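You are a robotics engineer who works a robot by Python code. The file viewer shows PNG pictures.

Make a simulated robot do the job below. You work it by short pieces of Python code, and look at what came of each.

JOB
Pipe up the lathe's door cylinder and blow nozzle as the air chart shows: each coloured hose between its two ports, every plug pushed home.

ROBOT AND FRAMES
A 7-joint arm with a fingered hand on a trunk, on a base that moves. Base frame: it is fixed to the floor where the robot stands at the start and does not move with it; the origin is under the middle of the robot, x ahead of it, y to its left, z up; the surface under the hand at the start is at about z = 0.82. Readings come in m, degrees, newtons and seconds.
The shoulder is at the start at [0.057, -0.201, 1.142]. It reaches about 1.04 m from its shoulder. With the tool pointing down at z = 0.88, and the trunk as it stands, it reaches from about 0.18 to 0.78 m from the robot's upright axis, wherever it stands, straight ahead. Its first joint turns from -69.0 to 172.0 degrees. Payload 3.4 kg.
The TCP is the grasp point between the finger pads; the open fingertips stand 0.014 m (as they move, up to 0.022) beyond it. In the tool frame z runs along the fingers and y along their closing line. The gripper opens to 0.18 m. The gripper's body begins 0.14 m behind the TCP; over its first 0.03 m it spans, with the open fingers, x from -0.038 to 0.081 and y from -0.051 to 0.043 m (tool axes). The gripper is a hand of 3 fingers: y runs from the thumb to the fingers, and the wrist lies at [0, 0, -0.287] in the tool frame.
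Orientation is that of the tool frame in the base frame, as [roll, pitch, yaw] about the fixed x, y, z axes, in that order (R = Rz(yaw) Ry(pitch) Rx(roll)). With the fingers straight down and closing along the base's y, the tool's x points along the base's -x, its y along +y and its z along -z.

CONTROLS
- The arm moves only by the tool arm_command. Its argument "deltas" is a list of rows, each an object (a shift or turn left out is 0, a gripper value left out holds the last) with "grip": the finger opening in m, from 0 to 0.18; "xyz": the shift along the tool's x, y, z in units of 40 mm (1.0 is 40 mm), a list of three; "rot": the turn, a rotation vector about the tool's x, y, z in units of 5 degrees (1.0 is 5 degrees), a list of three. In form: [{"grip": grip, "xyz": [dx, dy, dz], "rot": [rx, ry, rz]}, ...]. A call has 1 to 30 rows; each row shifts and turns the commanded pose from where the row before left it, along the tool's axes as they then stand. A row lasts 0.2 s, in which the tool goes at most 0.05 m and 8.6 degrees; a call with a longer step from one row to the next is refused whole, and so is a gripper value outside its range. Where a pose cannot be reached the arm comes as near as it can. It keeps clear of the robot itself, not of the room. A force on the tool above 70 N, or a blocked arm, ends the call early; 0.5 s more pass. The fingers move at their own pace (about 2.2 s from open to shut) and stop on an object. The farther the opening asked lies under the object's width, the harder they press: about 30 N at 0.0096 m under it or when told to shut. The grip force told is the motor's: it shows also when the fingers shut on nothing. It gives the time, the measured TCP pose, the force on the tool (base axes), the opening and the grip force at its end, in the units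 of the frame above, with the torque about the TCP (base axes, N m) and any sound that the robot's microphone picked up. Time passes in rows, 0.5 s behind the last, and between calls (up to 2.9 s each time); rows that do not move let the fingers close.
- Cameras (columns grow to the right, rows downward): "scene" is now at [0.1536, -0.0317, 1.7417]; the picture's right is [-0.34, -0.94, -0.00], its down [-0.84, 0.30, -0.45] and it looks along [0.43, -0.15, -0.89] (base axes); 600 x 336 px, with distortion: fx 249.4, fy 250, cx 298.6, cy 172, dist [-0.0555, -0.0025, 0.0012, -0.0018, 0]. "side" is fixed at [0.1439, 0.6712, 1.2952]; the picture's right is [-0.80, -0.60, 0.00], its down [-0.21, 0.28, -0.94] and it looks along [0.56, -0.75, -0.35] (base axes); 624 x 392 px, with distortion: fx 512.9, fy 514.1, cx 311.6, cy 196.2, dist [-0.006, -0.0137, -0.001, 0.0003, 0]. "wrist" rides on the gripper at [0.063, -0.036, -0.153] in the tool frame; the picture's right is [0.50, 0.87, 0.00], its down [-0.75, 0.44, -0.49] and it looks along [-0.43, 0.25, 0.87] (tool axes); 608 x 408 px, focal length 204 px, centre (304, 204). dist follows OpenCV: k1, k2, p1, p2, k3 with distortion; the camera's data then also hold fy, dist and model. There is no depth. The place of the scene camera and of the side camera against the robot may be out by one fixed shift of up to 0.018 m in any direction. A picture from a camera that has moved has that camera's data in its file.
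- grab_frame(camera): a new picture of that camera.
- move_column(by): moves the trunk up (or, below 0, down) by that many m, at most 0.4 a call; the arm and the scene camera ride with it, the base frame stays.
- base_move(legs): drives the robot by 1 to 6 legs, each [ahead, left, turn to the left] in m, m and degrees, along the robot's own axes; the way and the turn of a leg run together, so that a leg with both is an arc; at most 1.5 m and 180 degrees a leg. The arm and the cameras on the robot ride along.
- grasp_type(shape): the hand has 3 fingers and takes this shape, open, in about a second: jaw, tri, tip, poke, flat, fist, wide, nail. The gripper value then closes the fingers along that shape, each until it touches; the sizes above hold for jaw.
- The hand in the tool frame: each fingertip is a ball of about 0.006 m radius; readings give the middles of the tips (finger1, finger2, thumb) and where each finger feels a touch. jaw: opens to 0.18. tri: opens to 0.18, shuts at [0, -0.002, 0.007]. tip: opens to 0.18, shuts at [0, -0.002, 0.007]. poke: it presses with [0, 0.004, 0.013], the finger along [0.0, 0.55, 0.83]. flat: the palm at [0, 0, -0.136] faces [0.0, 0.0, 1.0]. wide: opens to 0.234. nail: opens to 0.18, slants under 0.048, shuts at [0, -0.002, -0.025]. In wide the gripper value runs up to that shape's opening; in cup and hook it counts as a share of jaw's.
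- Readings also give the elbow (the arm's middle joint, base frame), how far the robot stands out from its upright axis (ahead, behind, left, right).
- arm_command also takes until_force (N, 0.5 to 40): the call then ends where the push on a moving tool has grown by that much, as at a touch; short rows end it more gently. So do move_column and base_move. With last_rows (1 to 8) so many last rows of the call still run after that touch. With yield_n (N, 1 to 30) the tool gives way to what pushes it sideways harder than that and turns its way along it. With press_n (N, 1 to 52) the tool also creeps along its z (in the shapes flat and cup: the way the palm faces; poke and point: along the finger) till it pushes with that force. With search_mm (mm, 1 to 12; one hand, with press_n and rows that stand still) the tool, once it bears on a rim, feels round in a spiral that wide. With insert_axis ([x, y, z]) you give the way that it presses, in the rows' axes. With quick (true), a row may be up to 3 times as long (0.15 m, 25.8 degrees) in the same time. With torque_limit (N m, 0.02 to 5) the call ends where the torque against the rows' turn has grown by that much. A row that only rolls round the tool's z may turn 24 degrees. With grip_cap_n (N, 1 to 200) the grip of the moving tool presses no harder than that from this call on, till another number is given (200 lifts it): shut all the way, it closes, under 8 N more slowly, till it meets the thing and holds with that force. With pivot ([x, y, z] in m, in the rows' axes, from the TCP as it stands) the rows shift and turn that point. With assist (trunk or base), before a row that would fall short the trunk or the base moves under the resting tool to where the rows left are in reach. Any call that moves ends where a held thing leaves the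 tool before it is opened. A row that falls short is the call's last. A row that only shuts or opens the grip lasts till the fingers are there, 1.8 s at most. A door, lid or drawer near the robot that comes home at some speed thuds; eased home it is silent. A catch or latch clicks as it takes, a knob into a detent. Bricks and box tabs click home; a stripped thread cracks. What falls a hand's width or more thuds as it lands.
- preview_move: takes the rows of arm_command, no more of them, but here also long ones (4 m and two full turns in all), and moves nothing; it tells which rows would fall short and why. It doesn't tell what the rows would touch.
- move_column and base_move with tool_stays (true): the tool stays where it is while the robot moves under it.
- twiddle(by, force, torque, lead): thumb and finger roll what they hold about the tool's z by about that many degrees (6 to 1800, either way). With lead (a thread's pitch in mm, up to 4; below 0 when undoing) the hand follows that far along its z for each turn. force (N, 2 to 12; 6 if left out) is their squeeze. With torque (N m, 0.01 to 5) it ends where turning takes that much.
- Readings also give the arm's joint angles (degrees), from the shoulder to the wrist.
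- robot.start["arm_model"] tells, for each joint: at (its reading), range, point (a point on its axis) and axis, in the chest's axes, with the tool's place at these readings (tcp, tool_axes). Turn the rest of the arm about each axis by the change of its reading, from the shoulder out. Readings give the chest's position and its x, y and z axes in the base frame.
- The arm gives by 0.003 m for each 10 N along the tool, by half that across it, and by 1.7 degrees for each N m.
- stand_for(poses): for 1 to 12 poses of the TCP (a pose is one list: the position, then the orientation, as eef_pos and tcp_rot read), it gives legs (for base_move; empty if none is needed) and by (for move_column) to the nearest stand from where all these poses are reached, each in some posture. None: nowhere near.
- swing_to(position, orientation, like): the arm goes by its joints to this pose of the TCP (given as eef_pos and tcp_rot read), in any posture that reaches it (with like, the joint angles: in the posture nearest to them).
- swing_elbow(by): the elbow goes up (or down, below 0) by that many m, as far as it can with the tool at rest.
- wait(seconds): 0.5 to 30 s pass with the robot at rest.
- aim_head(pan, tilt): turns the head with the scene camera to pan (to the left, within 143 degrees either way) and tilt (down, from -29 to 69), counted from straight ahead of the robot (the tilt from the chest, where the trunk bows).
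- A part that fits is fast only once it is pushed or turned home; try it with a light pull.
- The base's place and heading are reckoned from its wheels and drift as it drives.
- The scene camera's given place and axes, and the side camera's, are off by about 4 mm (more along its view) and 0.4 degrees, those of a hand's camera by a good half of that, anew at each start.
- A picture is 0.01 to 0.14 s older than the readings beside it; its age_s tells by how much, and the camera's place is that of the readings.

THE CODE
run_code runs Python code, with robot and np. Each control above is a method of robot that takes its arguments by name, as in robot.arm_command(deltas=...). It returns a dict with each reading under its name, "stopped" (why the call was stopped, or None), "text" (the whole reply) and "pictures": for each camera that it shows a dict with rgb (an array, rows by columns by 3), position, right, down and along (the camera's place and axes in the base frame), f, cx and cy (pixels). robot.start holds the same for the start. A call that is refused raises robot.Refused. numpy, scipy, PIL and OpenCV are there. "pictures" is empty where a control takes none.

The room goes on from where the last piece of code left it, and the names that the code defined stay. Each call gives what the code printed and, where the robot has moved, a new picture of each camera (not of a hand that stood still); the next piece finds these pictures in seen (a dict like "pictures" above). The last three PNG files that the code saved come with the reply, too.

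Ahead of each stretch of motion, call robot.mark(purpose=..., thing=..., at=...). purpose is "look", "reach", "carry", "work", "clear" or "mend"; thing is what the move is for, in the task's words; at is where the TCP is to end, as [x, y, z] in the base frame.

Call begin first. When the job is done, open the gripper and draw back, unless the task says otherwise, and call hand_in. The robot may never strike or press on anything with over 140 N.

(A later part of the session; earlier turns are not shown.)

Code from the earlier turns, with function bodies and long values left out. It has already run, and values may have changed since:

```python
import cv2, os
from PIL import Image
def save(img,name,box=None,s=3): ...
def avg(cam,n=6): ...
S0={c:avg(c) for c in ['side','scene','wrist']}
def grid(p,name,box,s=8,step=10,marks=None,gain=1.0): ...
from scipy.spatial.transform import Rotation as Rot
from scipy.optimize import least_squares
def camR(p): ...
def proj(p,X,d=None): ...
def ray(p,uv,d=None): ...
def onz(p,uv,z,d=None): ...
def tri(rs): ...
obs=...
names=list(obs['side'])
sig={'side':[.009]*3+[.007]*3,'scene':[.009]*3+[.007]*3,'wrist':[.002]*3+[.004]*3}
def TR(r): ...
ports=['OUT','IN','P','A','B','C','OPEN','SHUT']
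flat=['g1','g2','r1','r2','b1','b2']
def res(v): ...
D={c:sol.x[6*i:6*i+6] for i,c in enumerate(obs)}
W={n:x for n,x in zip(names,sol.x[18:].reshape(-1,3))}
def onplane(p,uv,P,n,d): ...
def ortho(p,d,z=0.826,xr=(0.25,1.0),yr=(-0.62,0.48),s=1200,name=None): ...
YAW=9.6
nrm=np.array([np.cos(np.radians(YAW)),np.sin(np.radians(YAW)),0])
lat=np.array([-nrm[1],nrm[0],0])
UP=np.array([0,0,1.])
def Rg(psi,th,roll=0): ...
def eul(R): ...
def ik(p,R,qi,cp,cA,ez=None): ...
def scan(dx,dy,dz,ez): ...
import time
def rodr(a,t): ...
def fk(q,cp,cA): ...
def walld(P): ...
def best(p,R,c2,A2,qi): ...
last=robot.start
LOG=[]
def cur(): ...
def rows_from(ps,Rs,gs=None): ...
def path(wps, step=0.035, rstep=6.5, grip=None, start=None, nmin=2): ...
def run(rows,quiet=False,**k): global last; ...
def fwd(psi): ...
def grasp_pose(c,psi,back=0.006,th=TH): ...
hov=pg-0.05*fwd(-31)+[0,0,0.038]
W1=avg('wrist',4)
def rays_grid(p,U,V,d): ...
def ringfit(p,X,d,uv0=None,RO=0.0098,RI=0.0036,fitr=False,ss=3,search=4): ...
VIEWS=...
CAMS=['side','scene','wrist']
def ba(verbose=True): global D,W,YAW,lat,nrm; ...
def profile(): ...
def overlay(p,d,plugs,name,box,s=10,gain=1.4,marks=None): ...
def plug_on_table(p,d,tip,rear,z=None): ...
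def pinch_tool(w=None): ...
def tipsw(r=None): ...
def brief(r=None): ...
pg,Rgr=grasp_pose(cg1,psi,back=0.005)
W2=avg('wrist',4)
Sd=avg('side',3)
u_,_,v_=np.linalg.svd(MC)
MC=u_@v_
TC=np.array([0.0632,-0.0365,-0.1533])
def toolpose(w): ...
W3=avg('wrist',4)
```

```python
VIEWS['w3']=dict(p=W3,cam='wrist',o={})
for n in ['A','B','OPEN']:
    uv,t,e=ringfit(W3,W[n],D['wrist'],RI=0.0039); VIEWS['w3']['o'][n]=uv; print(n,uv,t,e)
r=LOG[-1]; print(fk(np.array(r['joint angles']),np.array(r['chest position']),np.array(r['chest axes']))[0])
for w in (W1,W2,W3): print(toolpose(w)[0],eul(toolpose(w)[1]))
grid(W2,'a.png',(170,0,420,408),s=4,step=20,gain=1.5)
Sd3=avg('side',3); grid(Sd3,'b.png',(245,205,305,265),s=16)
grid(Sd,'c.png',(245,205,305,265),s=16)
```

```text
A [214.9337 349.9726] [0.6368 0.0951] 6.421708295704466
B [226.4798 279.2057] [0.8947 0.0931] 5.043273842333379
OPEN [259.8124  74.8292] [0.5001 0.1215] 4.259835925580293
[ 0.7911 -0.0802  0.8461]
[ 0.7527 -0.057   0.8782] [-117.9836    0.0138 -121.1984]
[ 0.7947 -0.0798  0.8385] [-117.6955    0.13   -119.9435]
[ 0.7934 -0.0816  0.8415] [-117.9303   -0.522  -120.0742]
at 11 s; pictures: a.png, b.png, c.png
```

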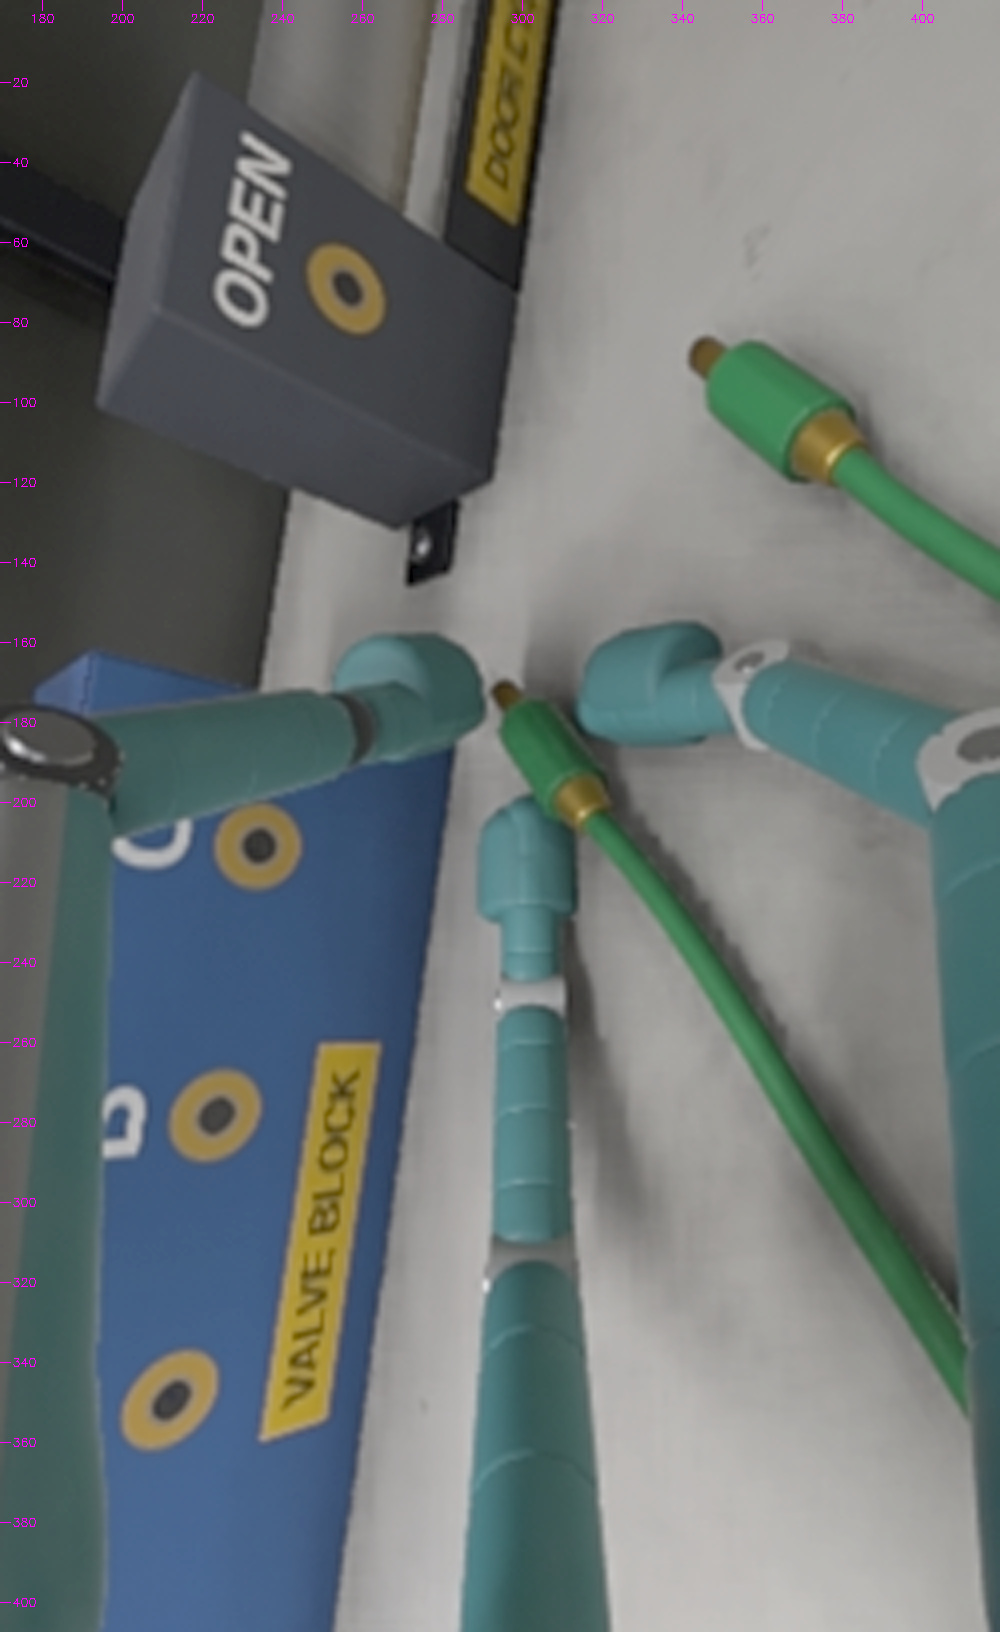

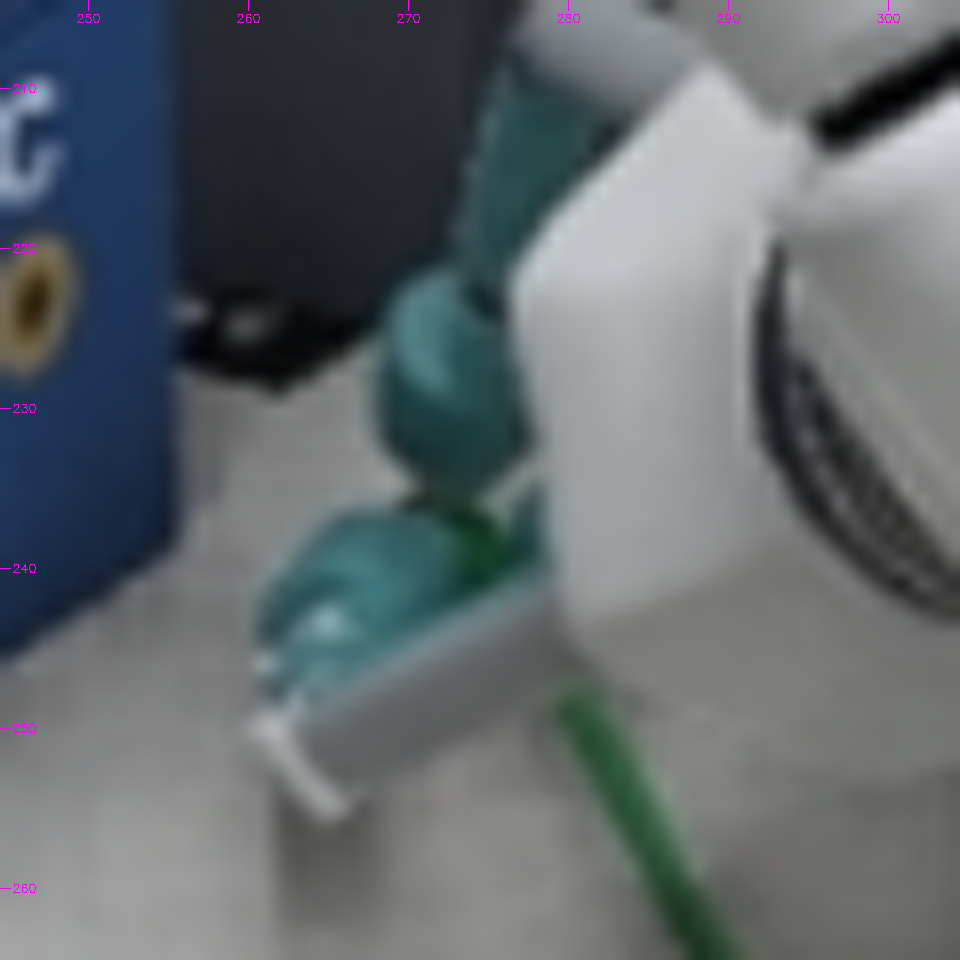

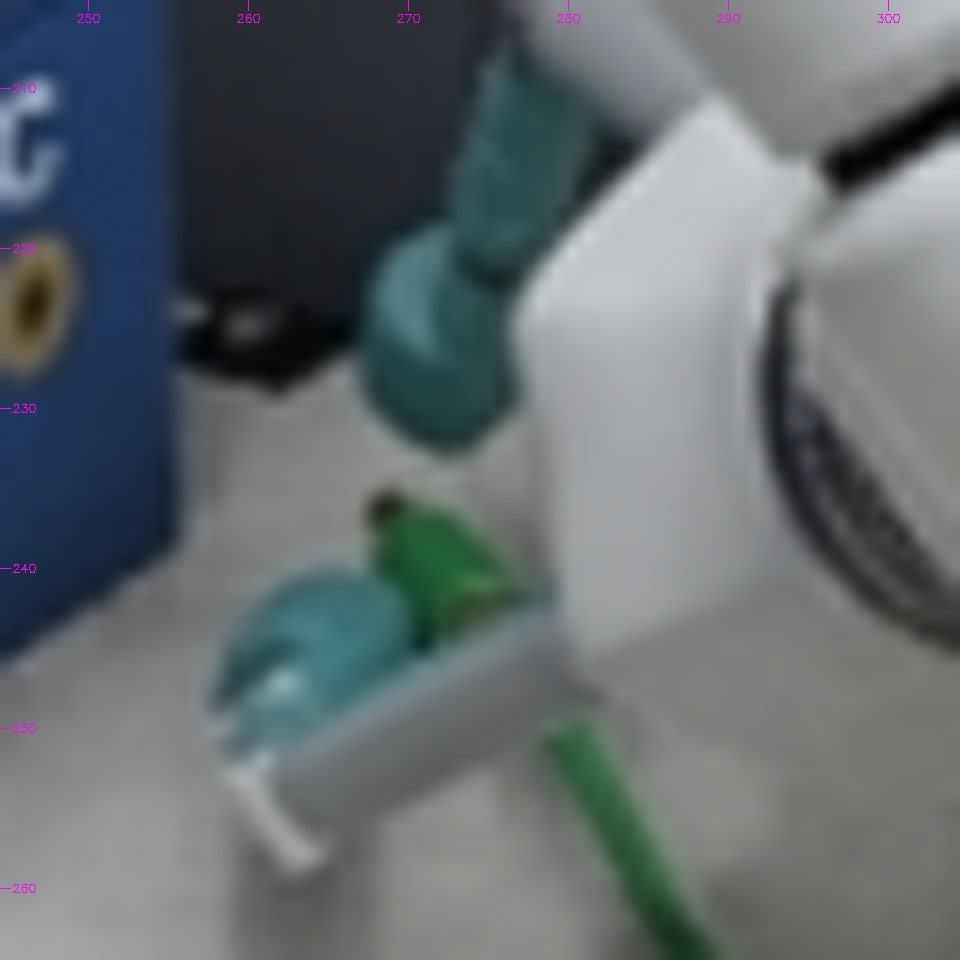

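```python
TOOLCAM=dict(position=TC,right=MC[0],down=MC[1],along=MC[2],f=204.1,cx=304.,cy=204.)
def tipn(w): 
    r=w/2+0.0065; return np.array([[0.866*r,0.5*r,0.007],[-0.866*r,0.5*r,0.007],[0,-r,0.007]])
grid(S0['wrist'],'a.png',(280,245,330,300),s=12,marks=proj(TOOLCAM,robot.start['fingertips'],D['wrist']),gain=1.4)
print(proj(TOOLCAM,robot.start['fingertips'],D['wrist']),proj(TOOLCAM,LOG[0]['fingertips'],D['wrist']),proj(TOOLCAM,LOG[2]['fingertips'],D['wrist']),proj(TOOLCAM,LOG[3]['fingertips'],D['wrist']))
# table height from the block's lower front edge
for w,uvs in [(W1,[(301.8,119.6),(306.3,83),(295.5,172),(272.3,367.8)]),(W2,[(292.3,119.5),(298.5,72.5),(253,403)])]:
    print([np.round(onplane(w,uv,W['B'],nrm,D['wrist'])[2],4) for uv in uvs])
print([np.round(onplane(S0['side'],uv,W['B'],nrm,D['side'])[2],4) for uv in [(180,289.2),(255,238.3),(59,370),(132,321)]])
grid(W2,'b.png',(325,70,405,135),s=14,gain=1.3)
```

```text
[[416.8235 128.7987]
 [303.3041 268.1641]
 [191.14   129.596 ]] [[331.1498 172.8773]
 [303.2261 212.9501]
 [275.6776 173.4764]] [[320.3336 177.831 ]
 [302.7642 205.7208]
 [284.4798 178.3502]] [[311.8023 180.2998]
 [302.6808 198.5063]
 [294.7154 183.3703]]
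[np.float64(0.8249), np.float64(0.8248), np.float64(0.8248), np.float64(0.824)]
[np.float64(0.8265), np.float64(0.827), np.float64(0.8259)]
[np.float64(0.8251), np.float64(0.8263), np.float64(0.8256), np.float64(0.8258)]
at 11 s; pictures: a.png, b.png
```

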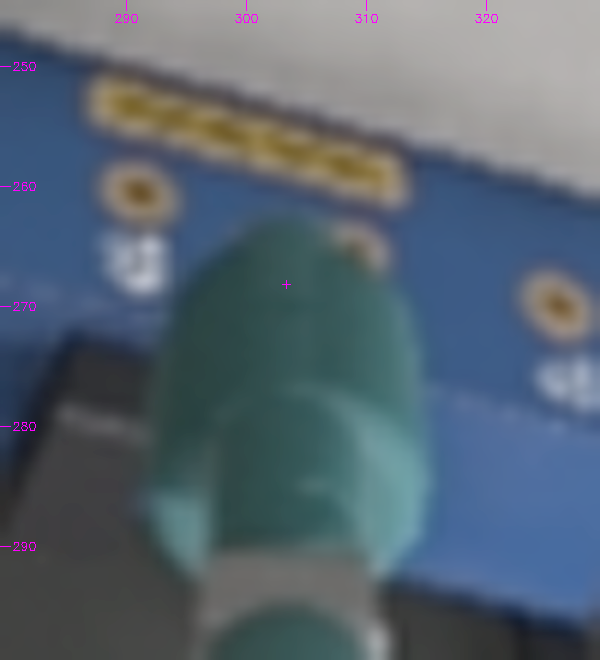

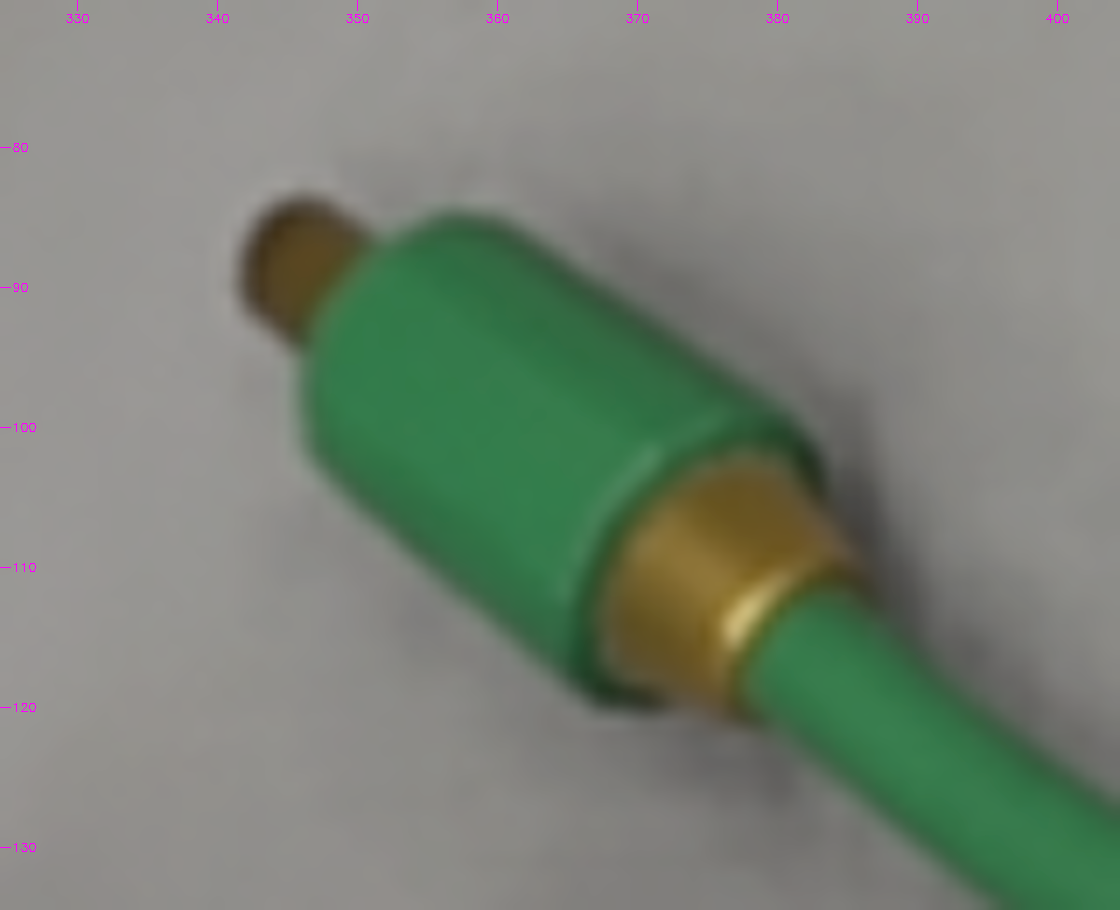

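```python
sig['wrist']=[.0025,.0025,.008]+[.004]*3; sig['side']=[.009,.009,.012]+[.007]*3; sig['scene']=[.009,.009,.012]+[.007]*3
PERT={}
def pert(p,e):
    q=dict(p); R=Rot.from_rotvec(e[3:]).as_matrix()
    q['position']=np.array(p['position'])+e[:3]
    for k in ('right','down','along'): q[k]=R@np.array(p[k])
    return q
def sphere_edge(c,d,rad,axis,sign):
    # silhouette extreme of a ball (tool frame) in the wrist picture
    t=np.linspace(0,2*np.pi,72); v=c-TC; v/=np.linalg.norm(v); a=np.cross(v,MC[0]);a/=np.linalg.norm(a);b=np.cross(v,a)
    uv=proj(TOOLCAM,c+rad*(np.outer(np.cos(t),a)+np.outer(np.sin(t),b)),d)[:,axis]
    return uv.max() if sign>0 else uv.min()
EDGES=[('w1',(301.8,119.6)),('w1',(306.3,83)),('w1',(295.5,172)),('w1',(272.3,367.8)),('w2',(292.3,119.5)),('w2',(298.5,72.5)),('w2',(253,403)),('side',(180,289.2)),('side',(255,238.3)),('side',(59,370)),('side',(132,321))]
def ba(verbose=True):
    global D,W,YAW,nrm,lat,ZT
    extra=[n for n in names if n not in ports and not n.endswith('t')]
    wv=[vn for vn,V in VIEWS.items() if V['cam']=='wrist']; k0=45+3*len(extra)
    def unpack(v):
        a=np.radians(v[18]); n_=np.array([np.cos(a),np.sin(a),0]); l_=np.array([-n_[1],n_[0],0])
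        Pw={n:n_*(v[19]+v[29+i])+l_*v[21+i]+UP*(v[20]+v[37+i]) for i,n in enumerate(ports)}
        for i,n in enumerate(extra): Pw[n]=v[45+3*i:48+3*i]
        return {c:v[6*i:6*i+6] for i,c in enumerate(CAMS)},Pw,{vn:v[k0+1+6*i:k0+7+6*i] for i,vn in enumerate(wv)},n_
    def f(v):
        Dd,Pw,E,n_=unpack(v); out=[]; zt=v[k0]
        for c in CAMS: out+=list(Dd[c]/np.array(sig[c]))
        out+=list(v[29:37]/0.0002)+list(v[37:45]/0.0002)
        pv={vn:(pert(V['p'],E[vn]) if vn in E else V['p']) for vn,V in VIEWS.items()}
        for e in E.values(): out+=list(e[:3]/0.0007)+list(e[3:]/0.0015)
        for vn,V in VIEWS.items():
            ns=list(V['o'])
            if ns: out+=list(((proj(pv[vn],[Pw[n] for n in ns],Dd[V['cam']])-np.array([V['o'][n] for n in ns]))/0.15).ravel())
        for c,vn in zip(CAMS,['side','scene','w0']):
            out+=list(((proj(pv[vn],[Pw[n] for n in extra],Dd[c])-np.array([obs[c][n] for n in extra])-0.1)/0.4).ravel())
        z=np.array([Pw[n][2] for n in flat]); out+=list((z-zt-0.0065)/0.0007)
        for vn,uv in EDGES: out.append((onplane(pv[vn],uv,Pw['B'],n_,Dd[VIEWS[vn]['cam']])[2]-zt)/0.0007)
        out.append((toolpose(pv['w2'])[0][2]-0.0171-zt)/0.0007)
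        d=Dd['wrist']
        for w_,(a,b,c_,u2) in [(0.18,(196.5,409.5,262.5,303.3)),(0.0395,(283.3,323.8,206,303.2))]:
            T=tipn(w_)
            out+=[(sphere_edge(T[2],d,0.0063,0,1)-a)/1.0,(sphere_edge(T[0],d,0.0063,0,-1)-b)/1.0,(sphere_edge(T[1],d,0.0063,1,-1)-c_)/0.6,(proj(TOOLCAM,T[1],d)[0,0]-u2)/0.4]
        return np.array(out)
    v=np.r_[np.concatenate([D[c] for c in CAMS]),YAW,np.mean([W[n]@nrm for n in ports]),W['P'][2],[W[n]@lat for n in ports],np.zeros(16),np.concatenate([W[n] for n in extra]),0.823,np.concatenate([PERT.get(vn,np.zeros(6)) for vn in wv])]
    xs=np.full(len(v),1e-3); xs[18]=0.1
    s=least_squares(f,v,x_scale=xs,loss='soft_l1',f_scale=2,max_nfev=25); D,Pw,E,_=unpack(s.x); W.update(Pw); YAW=s.x[18]; PERT.update(E); ZT=s.x[k0]
    nrm=fwd(YAW); lat=np.array([-nrm[1],nrm[0],0])
    if verbose:
        print('rms',np.sqrt(np.mean(s.fun**2)),'yaw',YAW,'table',ZT,s.fun[-9:]); print(D); print(E)
        for n in Pw: print(n,Pw[n])
t0=time.time(); ba(); print(time.time()-t0)
ZP=ZT+0.0066
for nm,w,tip,rear,lg in [('w1',W1,(305.5,161.0),(320.8,178.5),0),('w2',W2,(295.6,173.0),(314.2,198.3),2),('w3',W3,(300.8,170.3),(319.5,196.5),3)]:
    pw=pert(w,PERT[nm]); c,ps,L=plug_on_table(pw,D['wrist'],tip,rear); tp,tR=toolpose(pw)
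    T=np.array(LOG[lg]['fingertips'])@tR.T+tp-c; f_=fwd(ps); l_=np.cross(UP,f_)
    print(nm,c,ps,L,'tips (fwd,left,up) from plug middle',np.c_[T@f_,T@l_,T[:,2]]*1000)
```

```text
rms 0.4592231112570399 yaw 9.544324439124114 table 0.8219963140655777 [-1.6434 -0.767   0.6801  0.2096  0.0022 -0.8207 -0.2052 -0.383  -0.1345]
{'side': array([ 0.0044, -0.0011, -0.0027,  0.0033,  0.0048, -0.0091]), 'scene': array([-0.0021,  0.0081, -0.009 , -0.0011, -0.0008, -0.0012]), 'wrist': array([ 0.0009, -0.0009,  0.006 , -0.002 , -0.0005,  0.    ])}
{'w0': array([-0.    ,  0.0001,  0.0001, -0.0002, -0.0004,  0.0005]), 'w1': array([ 0.0001,  0.0005,  0.0002,  0.0007, -0.0003,  0.0003]), 'w2': array([-0.0006, -0.0007, -0.0004,  0.0001,  0.0008, -0.0008]), 'w3': array([ 0.0005,  0.    ,  0.0001, -0.0002, -0.0003,  0.0002])}
OUT [0.7741 0.375  0.8696]
IN [0.7955 0.2472 0.8695]
P [0.8154 0.1293 0.8696]
A [0.8254 0.0703 0.8696]
B [0.8352 0.0112 0.8696]
C [ 0.8452 -0.0479  0.8696]
OPEN [ 0.8676 -0.1813  0.8696]
SHUT [ 0.901  -0.3797  0.8695]
g1 [ 0.8047 -0.0823  0.8285]
g2 [ 0.7657 -0.1516  0.8285]
r1 [ 0.715  -0.2969  0.8285]
r2 [ 0.7523 -0.3669  0.8287]
b1 [0.7254 0.1958 0.8285]
b2 [0.6615 0.2611 0.8285]
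y1 [0.686  0.0707 0.8291]
y2 [0.6434 0.1574 0.8288]
6.351849794387817
w1 [ 0.8016 -0.081   0.8286] -29.824482167749874 0.03962673615115804 tips (fwd,left,up) from plug middle [[-54.2655 -25.5684  34.2535]
 [-52.9565  19.7128  34.7425]
 [-35.5843  -2.8417  69.2574]]
w2 [ 0.7999 -0.0819  0.8286] -28.836335059709462 0.039132248356934074 tips (fwd,left,up) from plug middle [[ -3.7844 -16.7454  -0.3428]
 [ -3.1867  13.8504  -1.178 ]
 [  8.8779  -1.5401  21.8886]]
w3 [ 0.7979 -0.0858  0.8286] -30.823622931404746 0.039289778812072344 tips (fwd,left,up) from plug middle [[-0.0268 -7.6169  7.0422]
 [-1.7337 10.8497  5.6102]
 [ 4.3837  1.8361 17.2284]]
at 11 s; pictures: none, as the robot has not moved
```

```python
robot.mark(purpose='mend',thing='green hose, plug for valve block B',at=[0.7945,-0.083,0.8375])
def shift(dv,n=1,grip=None,R=None):
    R=cur()[1] if R is None else R
    rows=[{'xyz':[float(v) for v in R.T@np.array(dv)/0.04/n]} for i in range(n)]
    if grip is not None: rows[0]['grip']=grip
    return rows
f_=fwd(-30.5); l_=np.cross(UP,f_)
rows=shift(-0.001*f_-0.0008*l_+0.001*UP,1,grip=0.024)+shift(-0.002*f_-0.0008*l_,1)+shift(-0.010*UP,5)
r=run(rows,until_force=3.5)
W4=avg('wrist',3); grid(W4,'a.png',(250,140,360,240),s=11,gain=1.4,marks=proj(TOOLCAM,last['fingertips'],D['wrist'])); print(toolpose(W4)[0])
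```

```text
clock: 13.0
eef_pos: [0.7904, -0.0798, 0.8399]
tcp_rot: [-118.0, -0.5, -119.8]
ft_force: [0.7, 0.9, 3.0]
torque: [-0.03, 0.02, 0.0]
width: 0.0227
finger_force: 0.0
fingertips: [[0.0162, 0.0094, 0.0077], [-0.0158, 0.0098, 0.0078], [0.0001, -0.0185, 0.0073]]
touch: [[0.0229, 0.0176, 0.0082], -, -]
joint angles: [107.6, 3.2, -127.1, 75.7, -132.1, 78.0, 118.7]
elbow: [0.4396, -0.1979, 1.2048]
stopped in row 7: the force on the tool changed by as much as was asked; the commanded pose now lies on the row's line, as far along as the tool got
[ 0.7898 -0.0798  0.8396]
at 13 s; pictures: scene, wrist, side, a.png
```

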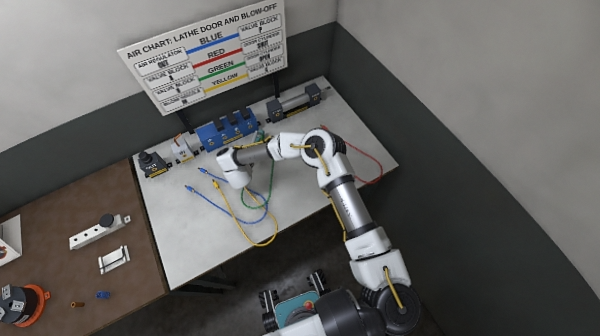

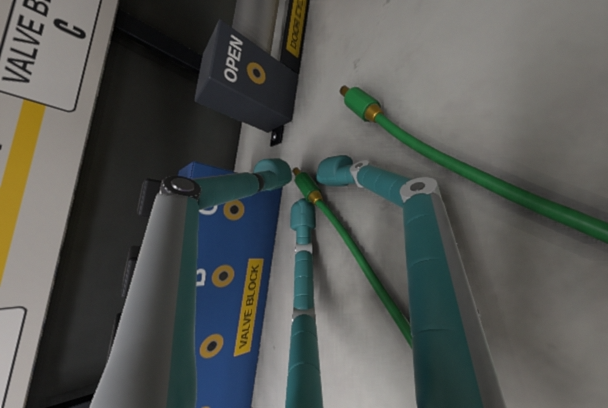

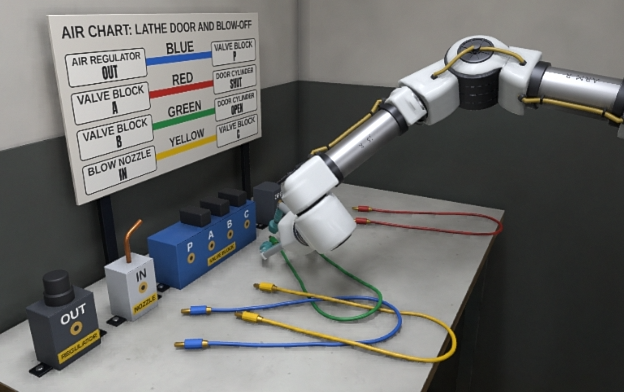

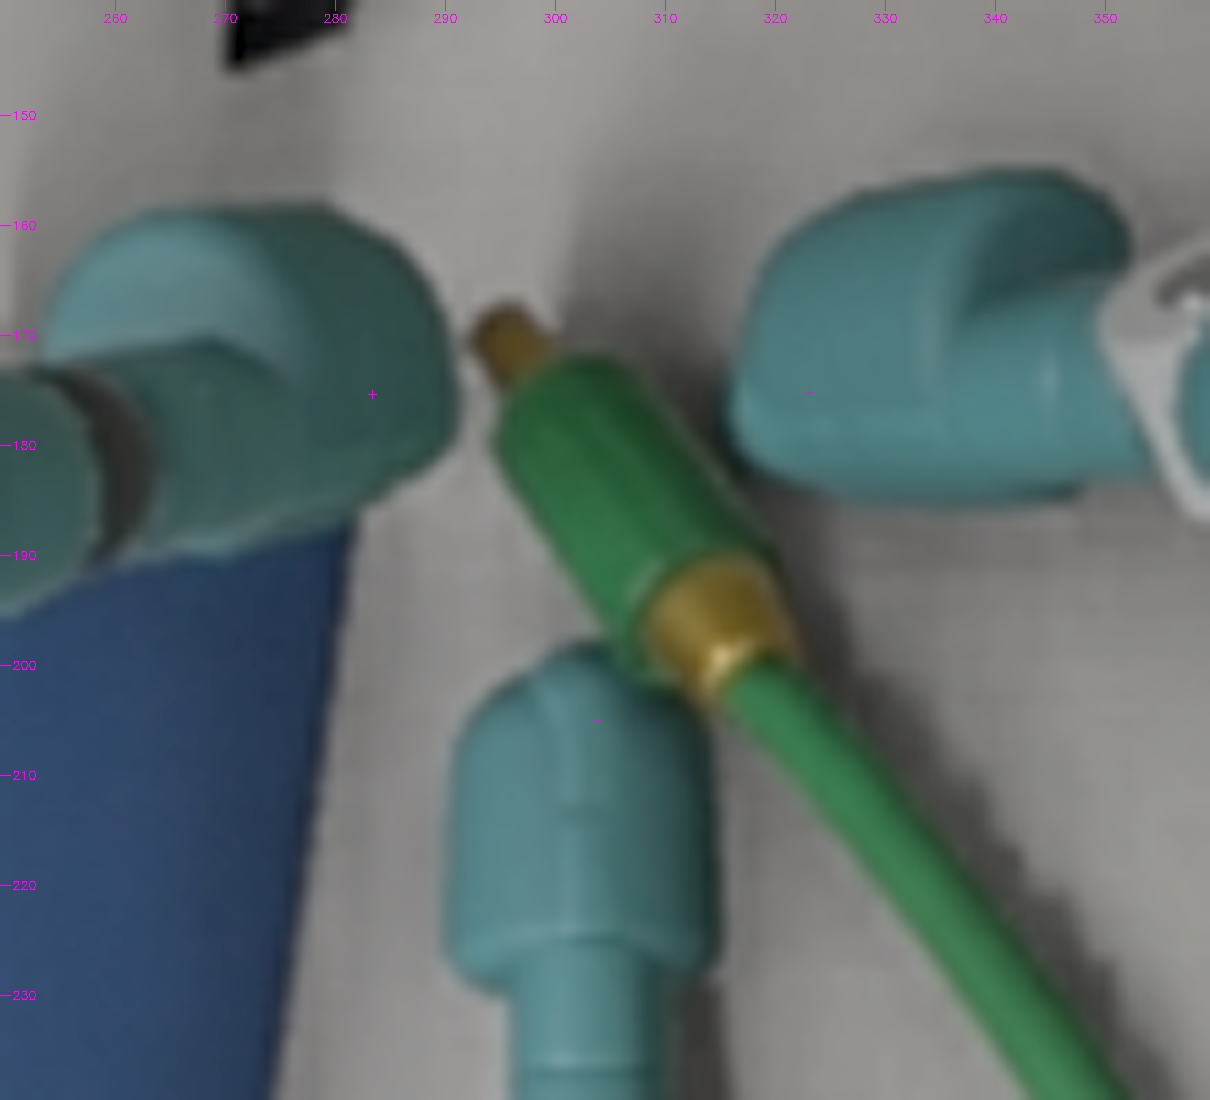

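```python
rows=shift(-0.0018*UP,1)+[{'grip':0.014},{},{}]
r=run(rows)
W5=avg('wrist',3); grid(W5,'a.png',(250,140,360,240),s=11,gain=1.4,marks=proj(TOOLCAM,last['fingertips'],D['wrist'])); print(toolpose(W5)[0])
```

```text
clock: 14.9
eef_pos: [0.7898, -0.0801, 0.8391]
tcp_rot: [-117.9, -0.3, -119.8]
ft_force: [0.6, 0.7, 4.3]
mean force: [-0.38, 0.15, 4.7]
torque: [0.0, -0.07, -0.01]
width: 0.0078
finger_force: 1.1
fingertips: [[0.0088, 0.0008, 0.0056], [-0.0099, -0.0016, 0.0061], [-0.0005, -0.0066, 0.0062]]
touch: [[0.0056, 0.002, 0.0086], [-0.0069, 0.0005, 0.0101], -]
joint angles: [107.4, 3.2, -127.2, 75.6, -132.3, 78.0, 118.9]
elbow: [0.4375, -0.1957, 1.2012]
[ 0.7914 -0.0802  0.8383]
at 15 s; pictures: scene, wrist, side, a.png
```

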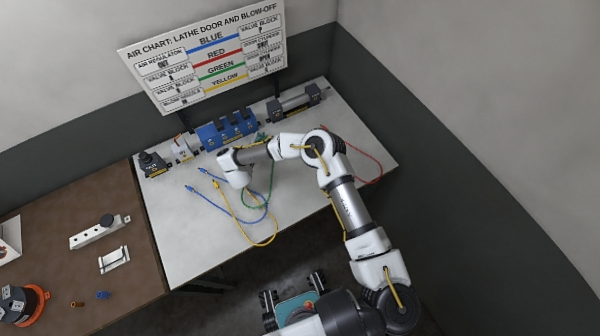

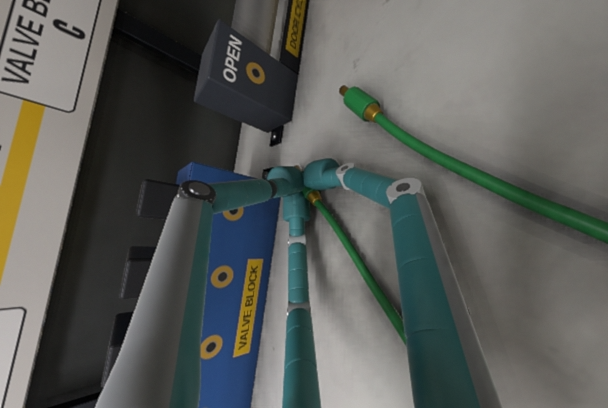

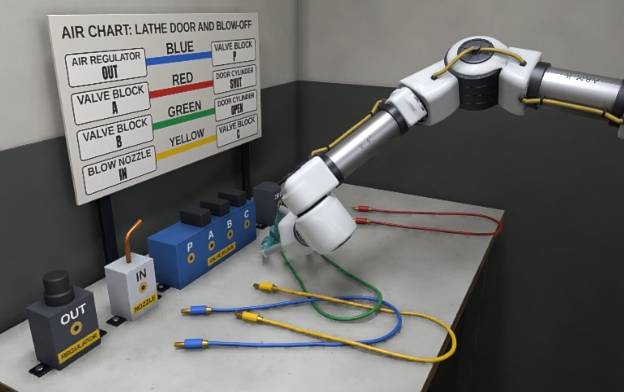

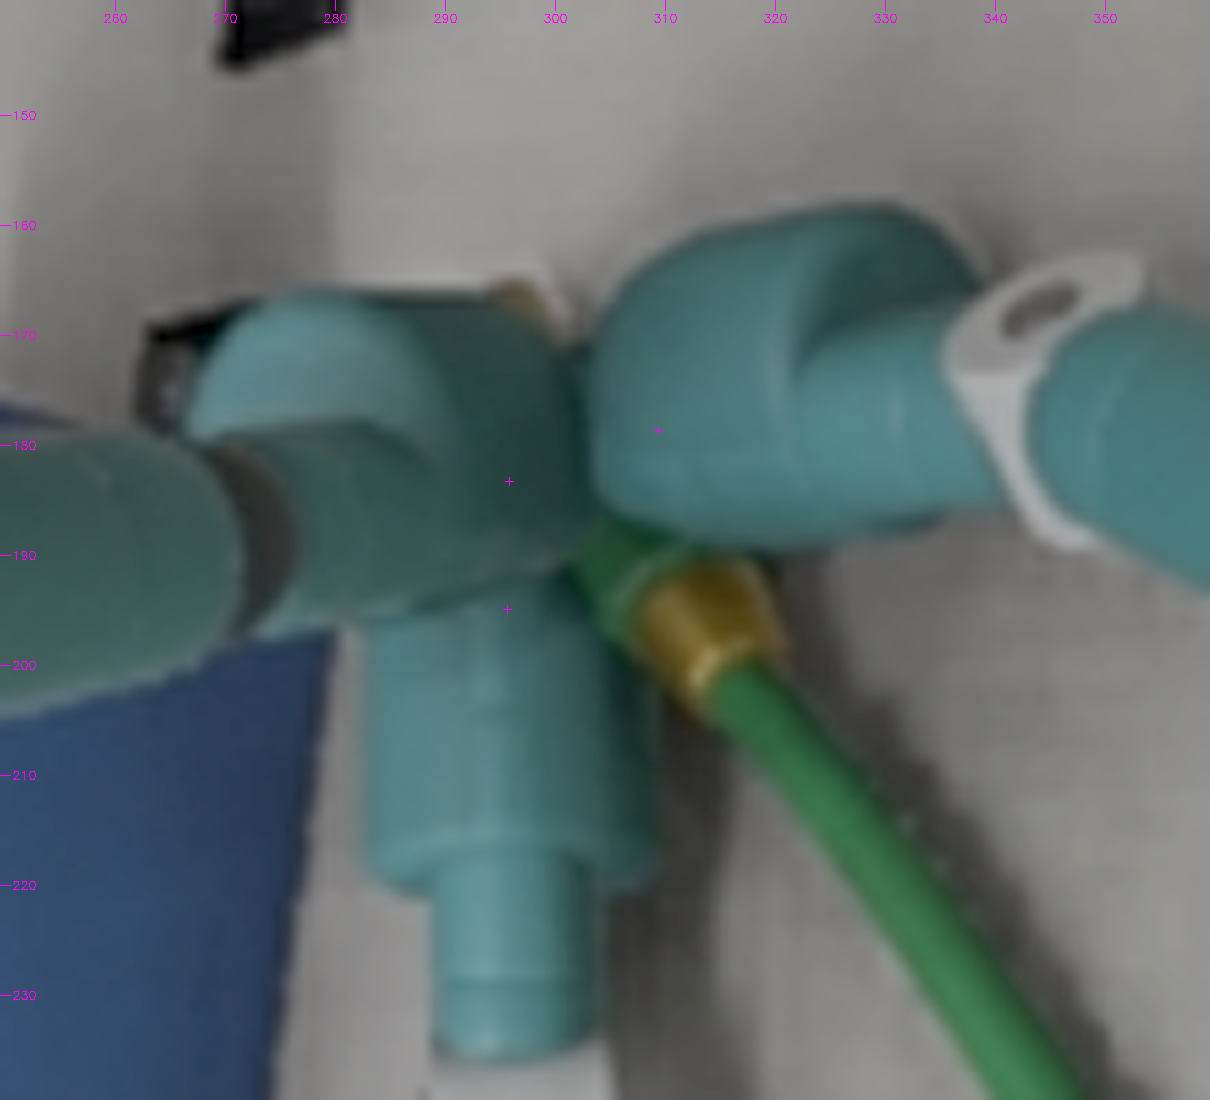

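```python
def mini(r=None):
    r=r or last; print(r['clock'],'w',r['width'],'F',r['finger_force'],'ft',r['ft_force'],'tips',(np.array(r['fingertips'])*1000).round(1).tolist(),'touch',r.get('touch'),r['stopped'])
run([{'grip':0.023},{}],quiet=True); mini()
run([{'grip':0.0195}]+shift(-0.001*UP,1),quiet=True,grip_cap_n=3); mini()
Wa=avg('wrist',1)
run([{'grip':0.016}],quiet=True); mini()
Wb=avg('wrist',1)
last=robot.wait(seconds=1.0); mini()
Wc=avg('wrist',1)
Image.fromarray(np.hstack([cv2.resize(w['rgb'][140:240,255:355],None,fx=6,fy=6,interpolation=cv2.INTER_CUBIC) for w in (Wa,Wb,Wc)])).save('a.png')
```

```text
16.5 w 0.0236 F 0.0 ft [0.4, 0.1, 1.9] tips [[15.7, 9.2, 7.1], [-14.6, 7.8, 7.2], [-0.1, -17.8, 7.2]] touch [[0.0231, 0.017, 0.0069], [-0.0226, 0.0164, 0.0067], None] None
17.9 w 0.0182 F 0.0 ft [-0.6, 1.0, 3.9] tips [[13.8, 6.6, 7.0], [-14.5, 5.9, 6.6], [0.4, -16.0, 7.0]] touch [[0.0213, 0.0151, 0.0061], [-0.021, 0.0155, 0.0077], None] None
18.8 w 0.0163 F 0.1 ft [-0.2, 0.3, 4.1] tips [[13.6, 6.5, 7.4], [-13.3, 6.3, 6.8], [0.4, -14.4, 6.6]] touch [[0.0153, 0.0108, 0.0075], [-0.0159, 0.0109, 0.0068], None] None
19.8 w 0.0166 F 0.0 ft [0.9, -0.3, 4.0] tips [[12.6, 6.8, 6.8], [-12.6, 7.0, 7.2], [0.4, -14.4, 6.6]] touch [[0.0154, 0.0128, 0.0075], [-0.0174, 0.013, 0.0064], None] None
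at 20 s; pictures: scene, wrist, side, a.png
```

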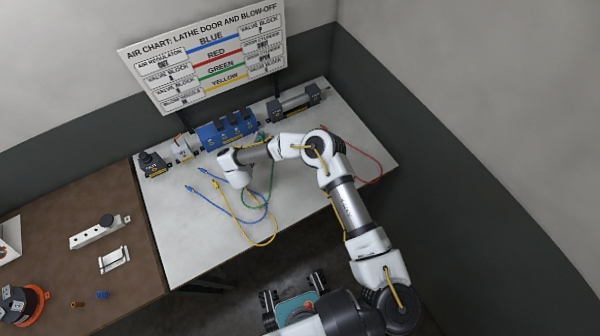

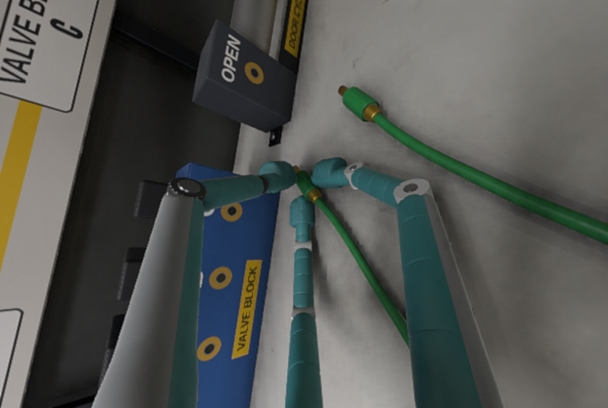

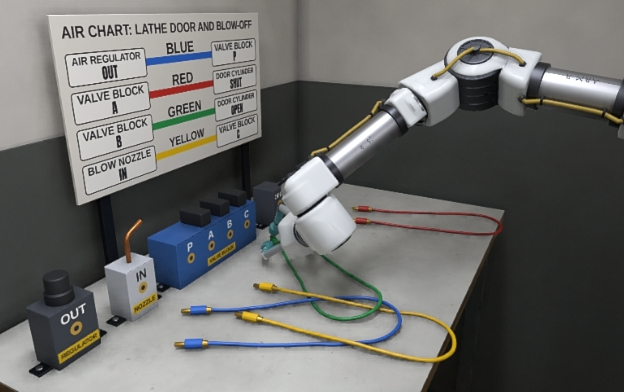

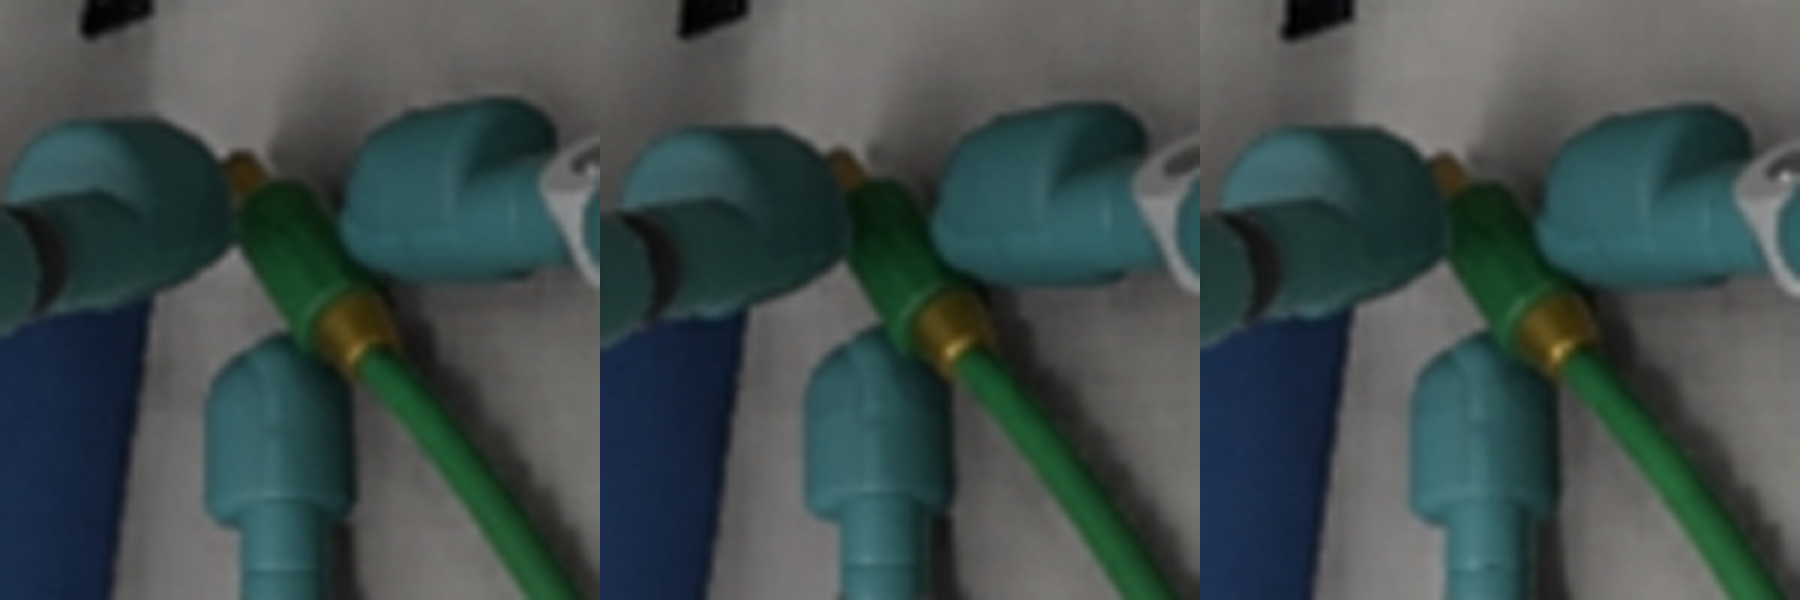

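```python
def strip(ws,name='a.png',box=(255,140,355,240),s=6,gain=1.4):
    x0,y0,x1,y1=box
    im=np.hstack([cv2.resize(w['rgb'][y0:y1,x0:x1],None,fx=s,fy=s,interpolation=cv2.INTER_CUBIC) for w in ws])
    Image.fromarray((255*(im/255.)**(1/gain)).astype(np.uint8)).save(name)
run([{'grip':0.0128}],quiet=True,grip_cap_n=3); mini()
Wa=avg('wrist',1)
last=robot.wait(seconds=0.7); mini()
Wb=avg('wrist',1)
last=robot.wait(seconds=1.0); mini()
Wc=avg('wrist',1)
strip([Wa,Wb,Wc])
```

```text
20.7 w 0.0138 F 0.0 ft [0.3, 0.6, 2.3] tips [[12.5, 5.8, 7.9], [-13.0, 5.2, 7.0], [0.9, -12.0, 7.1]] touch [[0.0119, 0.0087, 0.0073], [-0.013, 0.0089, 0.007], None] None
21.4 w 0.0125 F 0.0 ft [-0.1, 0.3, 2.2] tips [[12.2, 6.2, 7.9], [-12.4, 5.6, 6.9], [0.9, -12.0, 7.1]] touch [[0.0127, 0.0093, 0.0073], [-0.0125, 0.0098, 0.0078], None] None
22.4 w 0.0129 F 0.0 ft [1.2, 1.0, 4.1] tips [[12.2, 6.2, 7.9], [-12.4, 5.6, 6.9], [0.9, -12.0, 7.1]] touch [[0.011, 0.0086, 0.0082], [-0.0134, 0.01, 0.0074], None] None
at 22 s; pictures: scene, wrist, side, a.png
```

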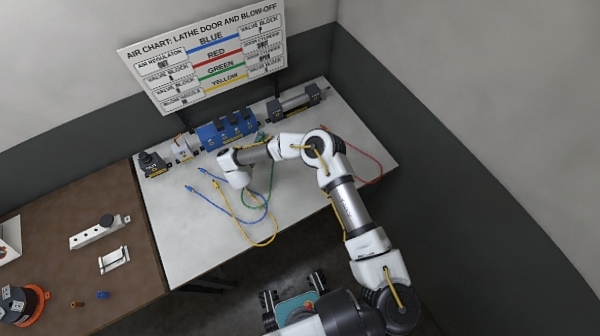

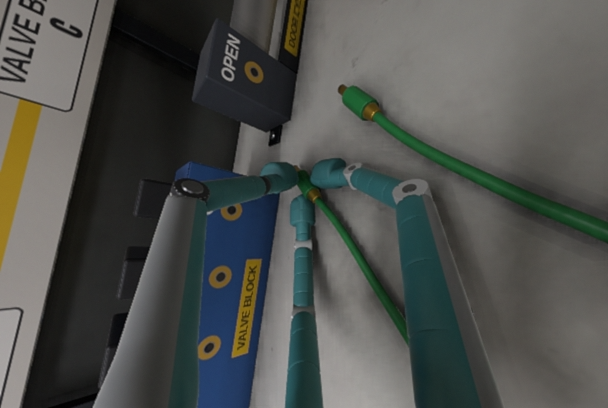

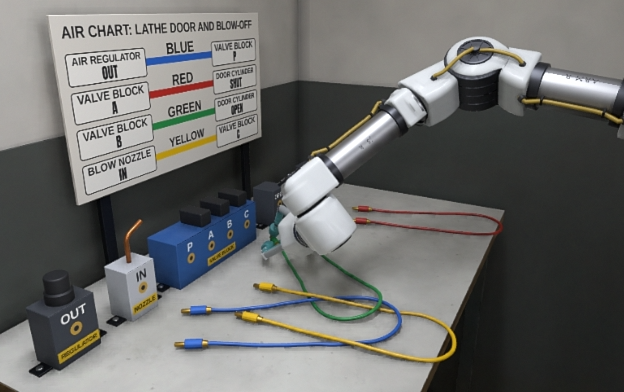

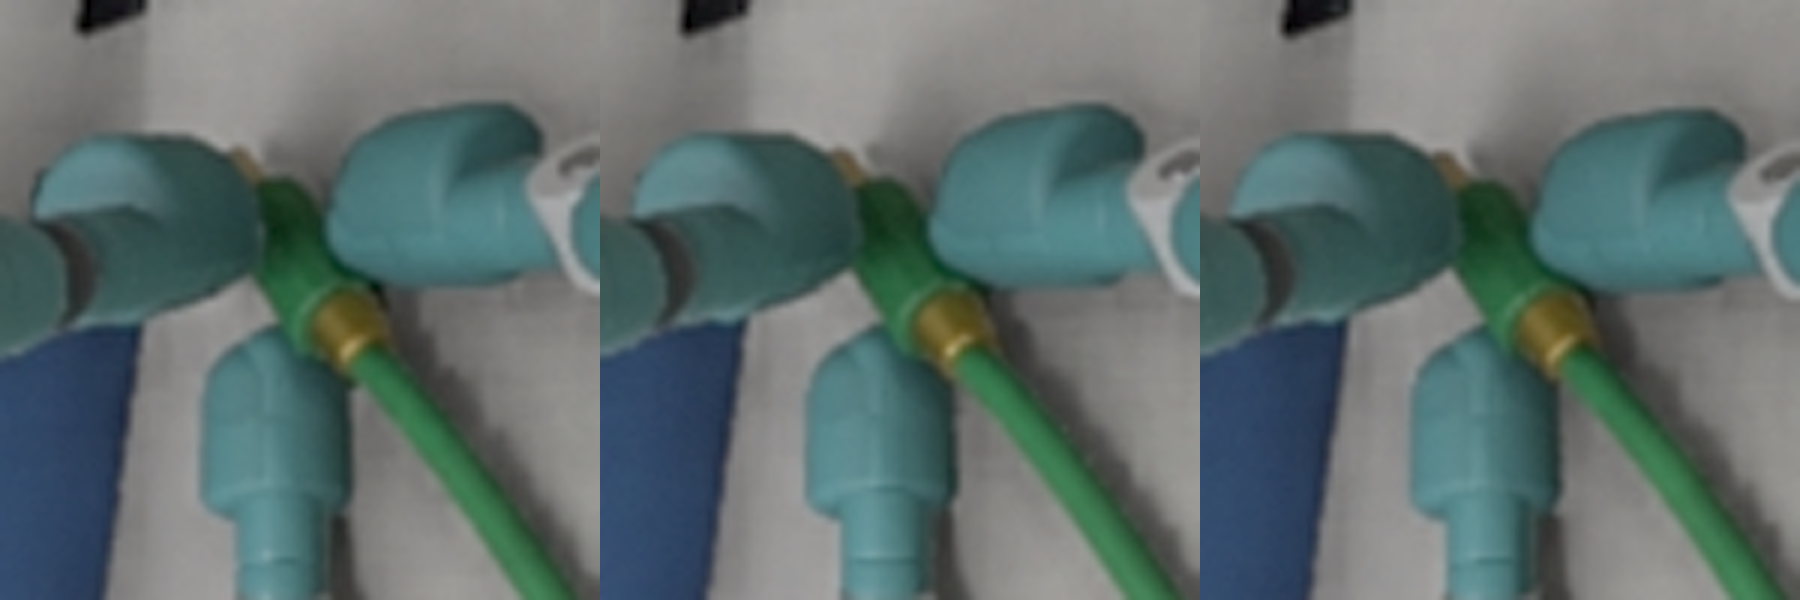

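```python
run([{'grip':0.0096}],quiet=True,grip_cap_n=3); mini()
Wa=avg('wrist',1)
last=robot.wait(seconds=1.0); mini()
Wb=avg('wrist',1)
strip([Wa,Wb])
```

```text
23.1 w 0.0115 F 2.7 ft [-0.5, 1.1, 0.2] tips [[11.9, 4.7, 6.9], [-11.6, 5.8, 7.2], [-0.1, -9.1, 5.6]] touch [[0.0078, 0.0046, 0.0066], [-0.009, 0.0062, 0.0067], [-0.0011, -0.004, 0.0091]] None
24.1 w 0.0115 F 3.0 ft [-0.1, 0.0, -0.7] tips [[11.9, 4.7, 6.9], [-11.6, 5.8, 7.2], [-0.1, -9.1, 5.6]] touch [[0.0067, 0.0051, 0.0064], [-0.0073, 0.005, 0.0072], [-0.0003, -0.004, 0.009]] None
at 24 s; pictures: scene, wrist, side, a.png
```

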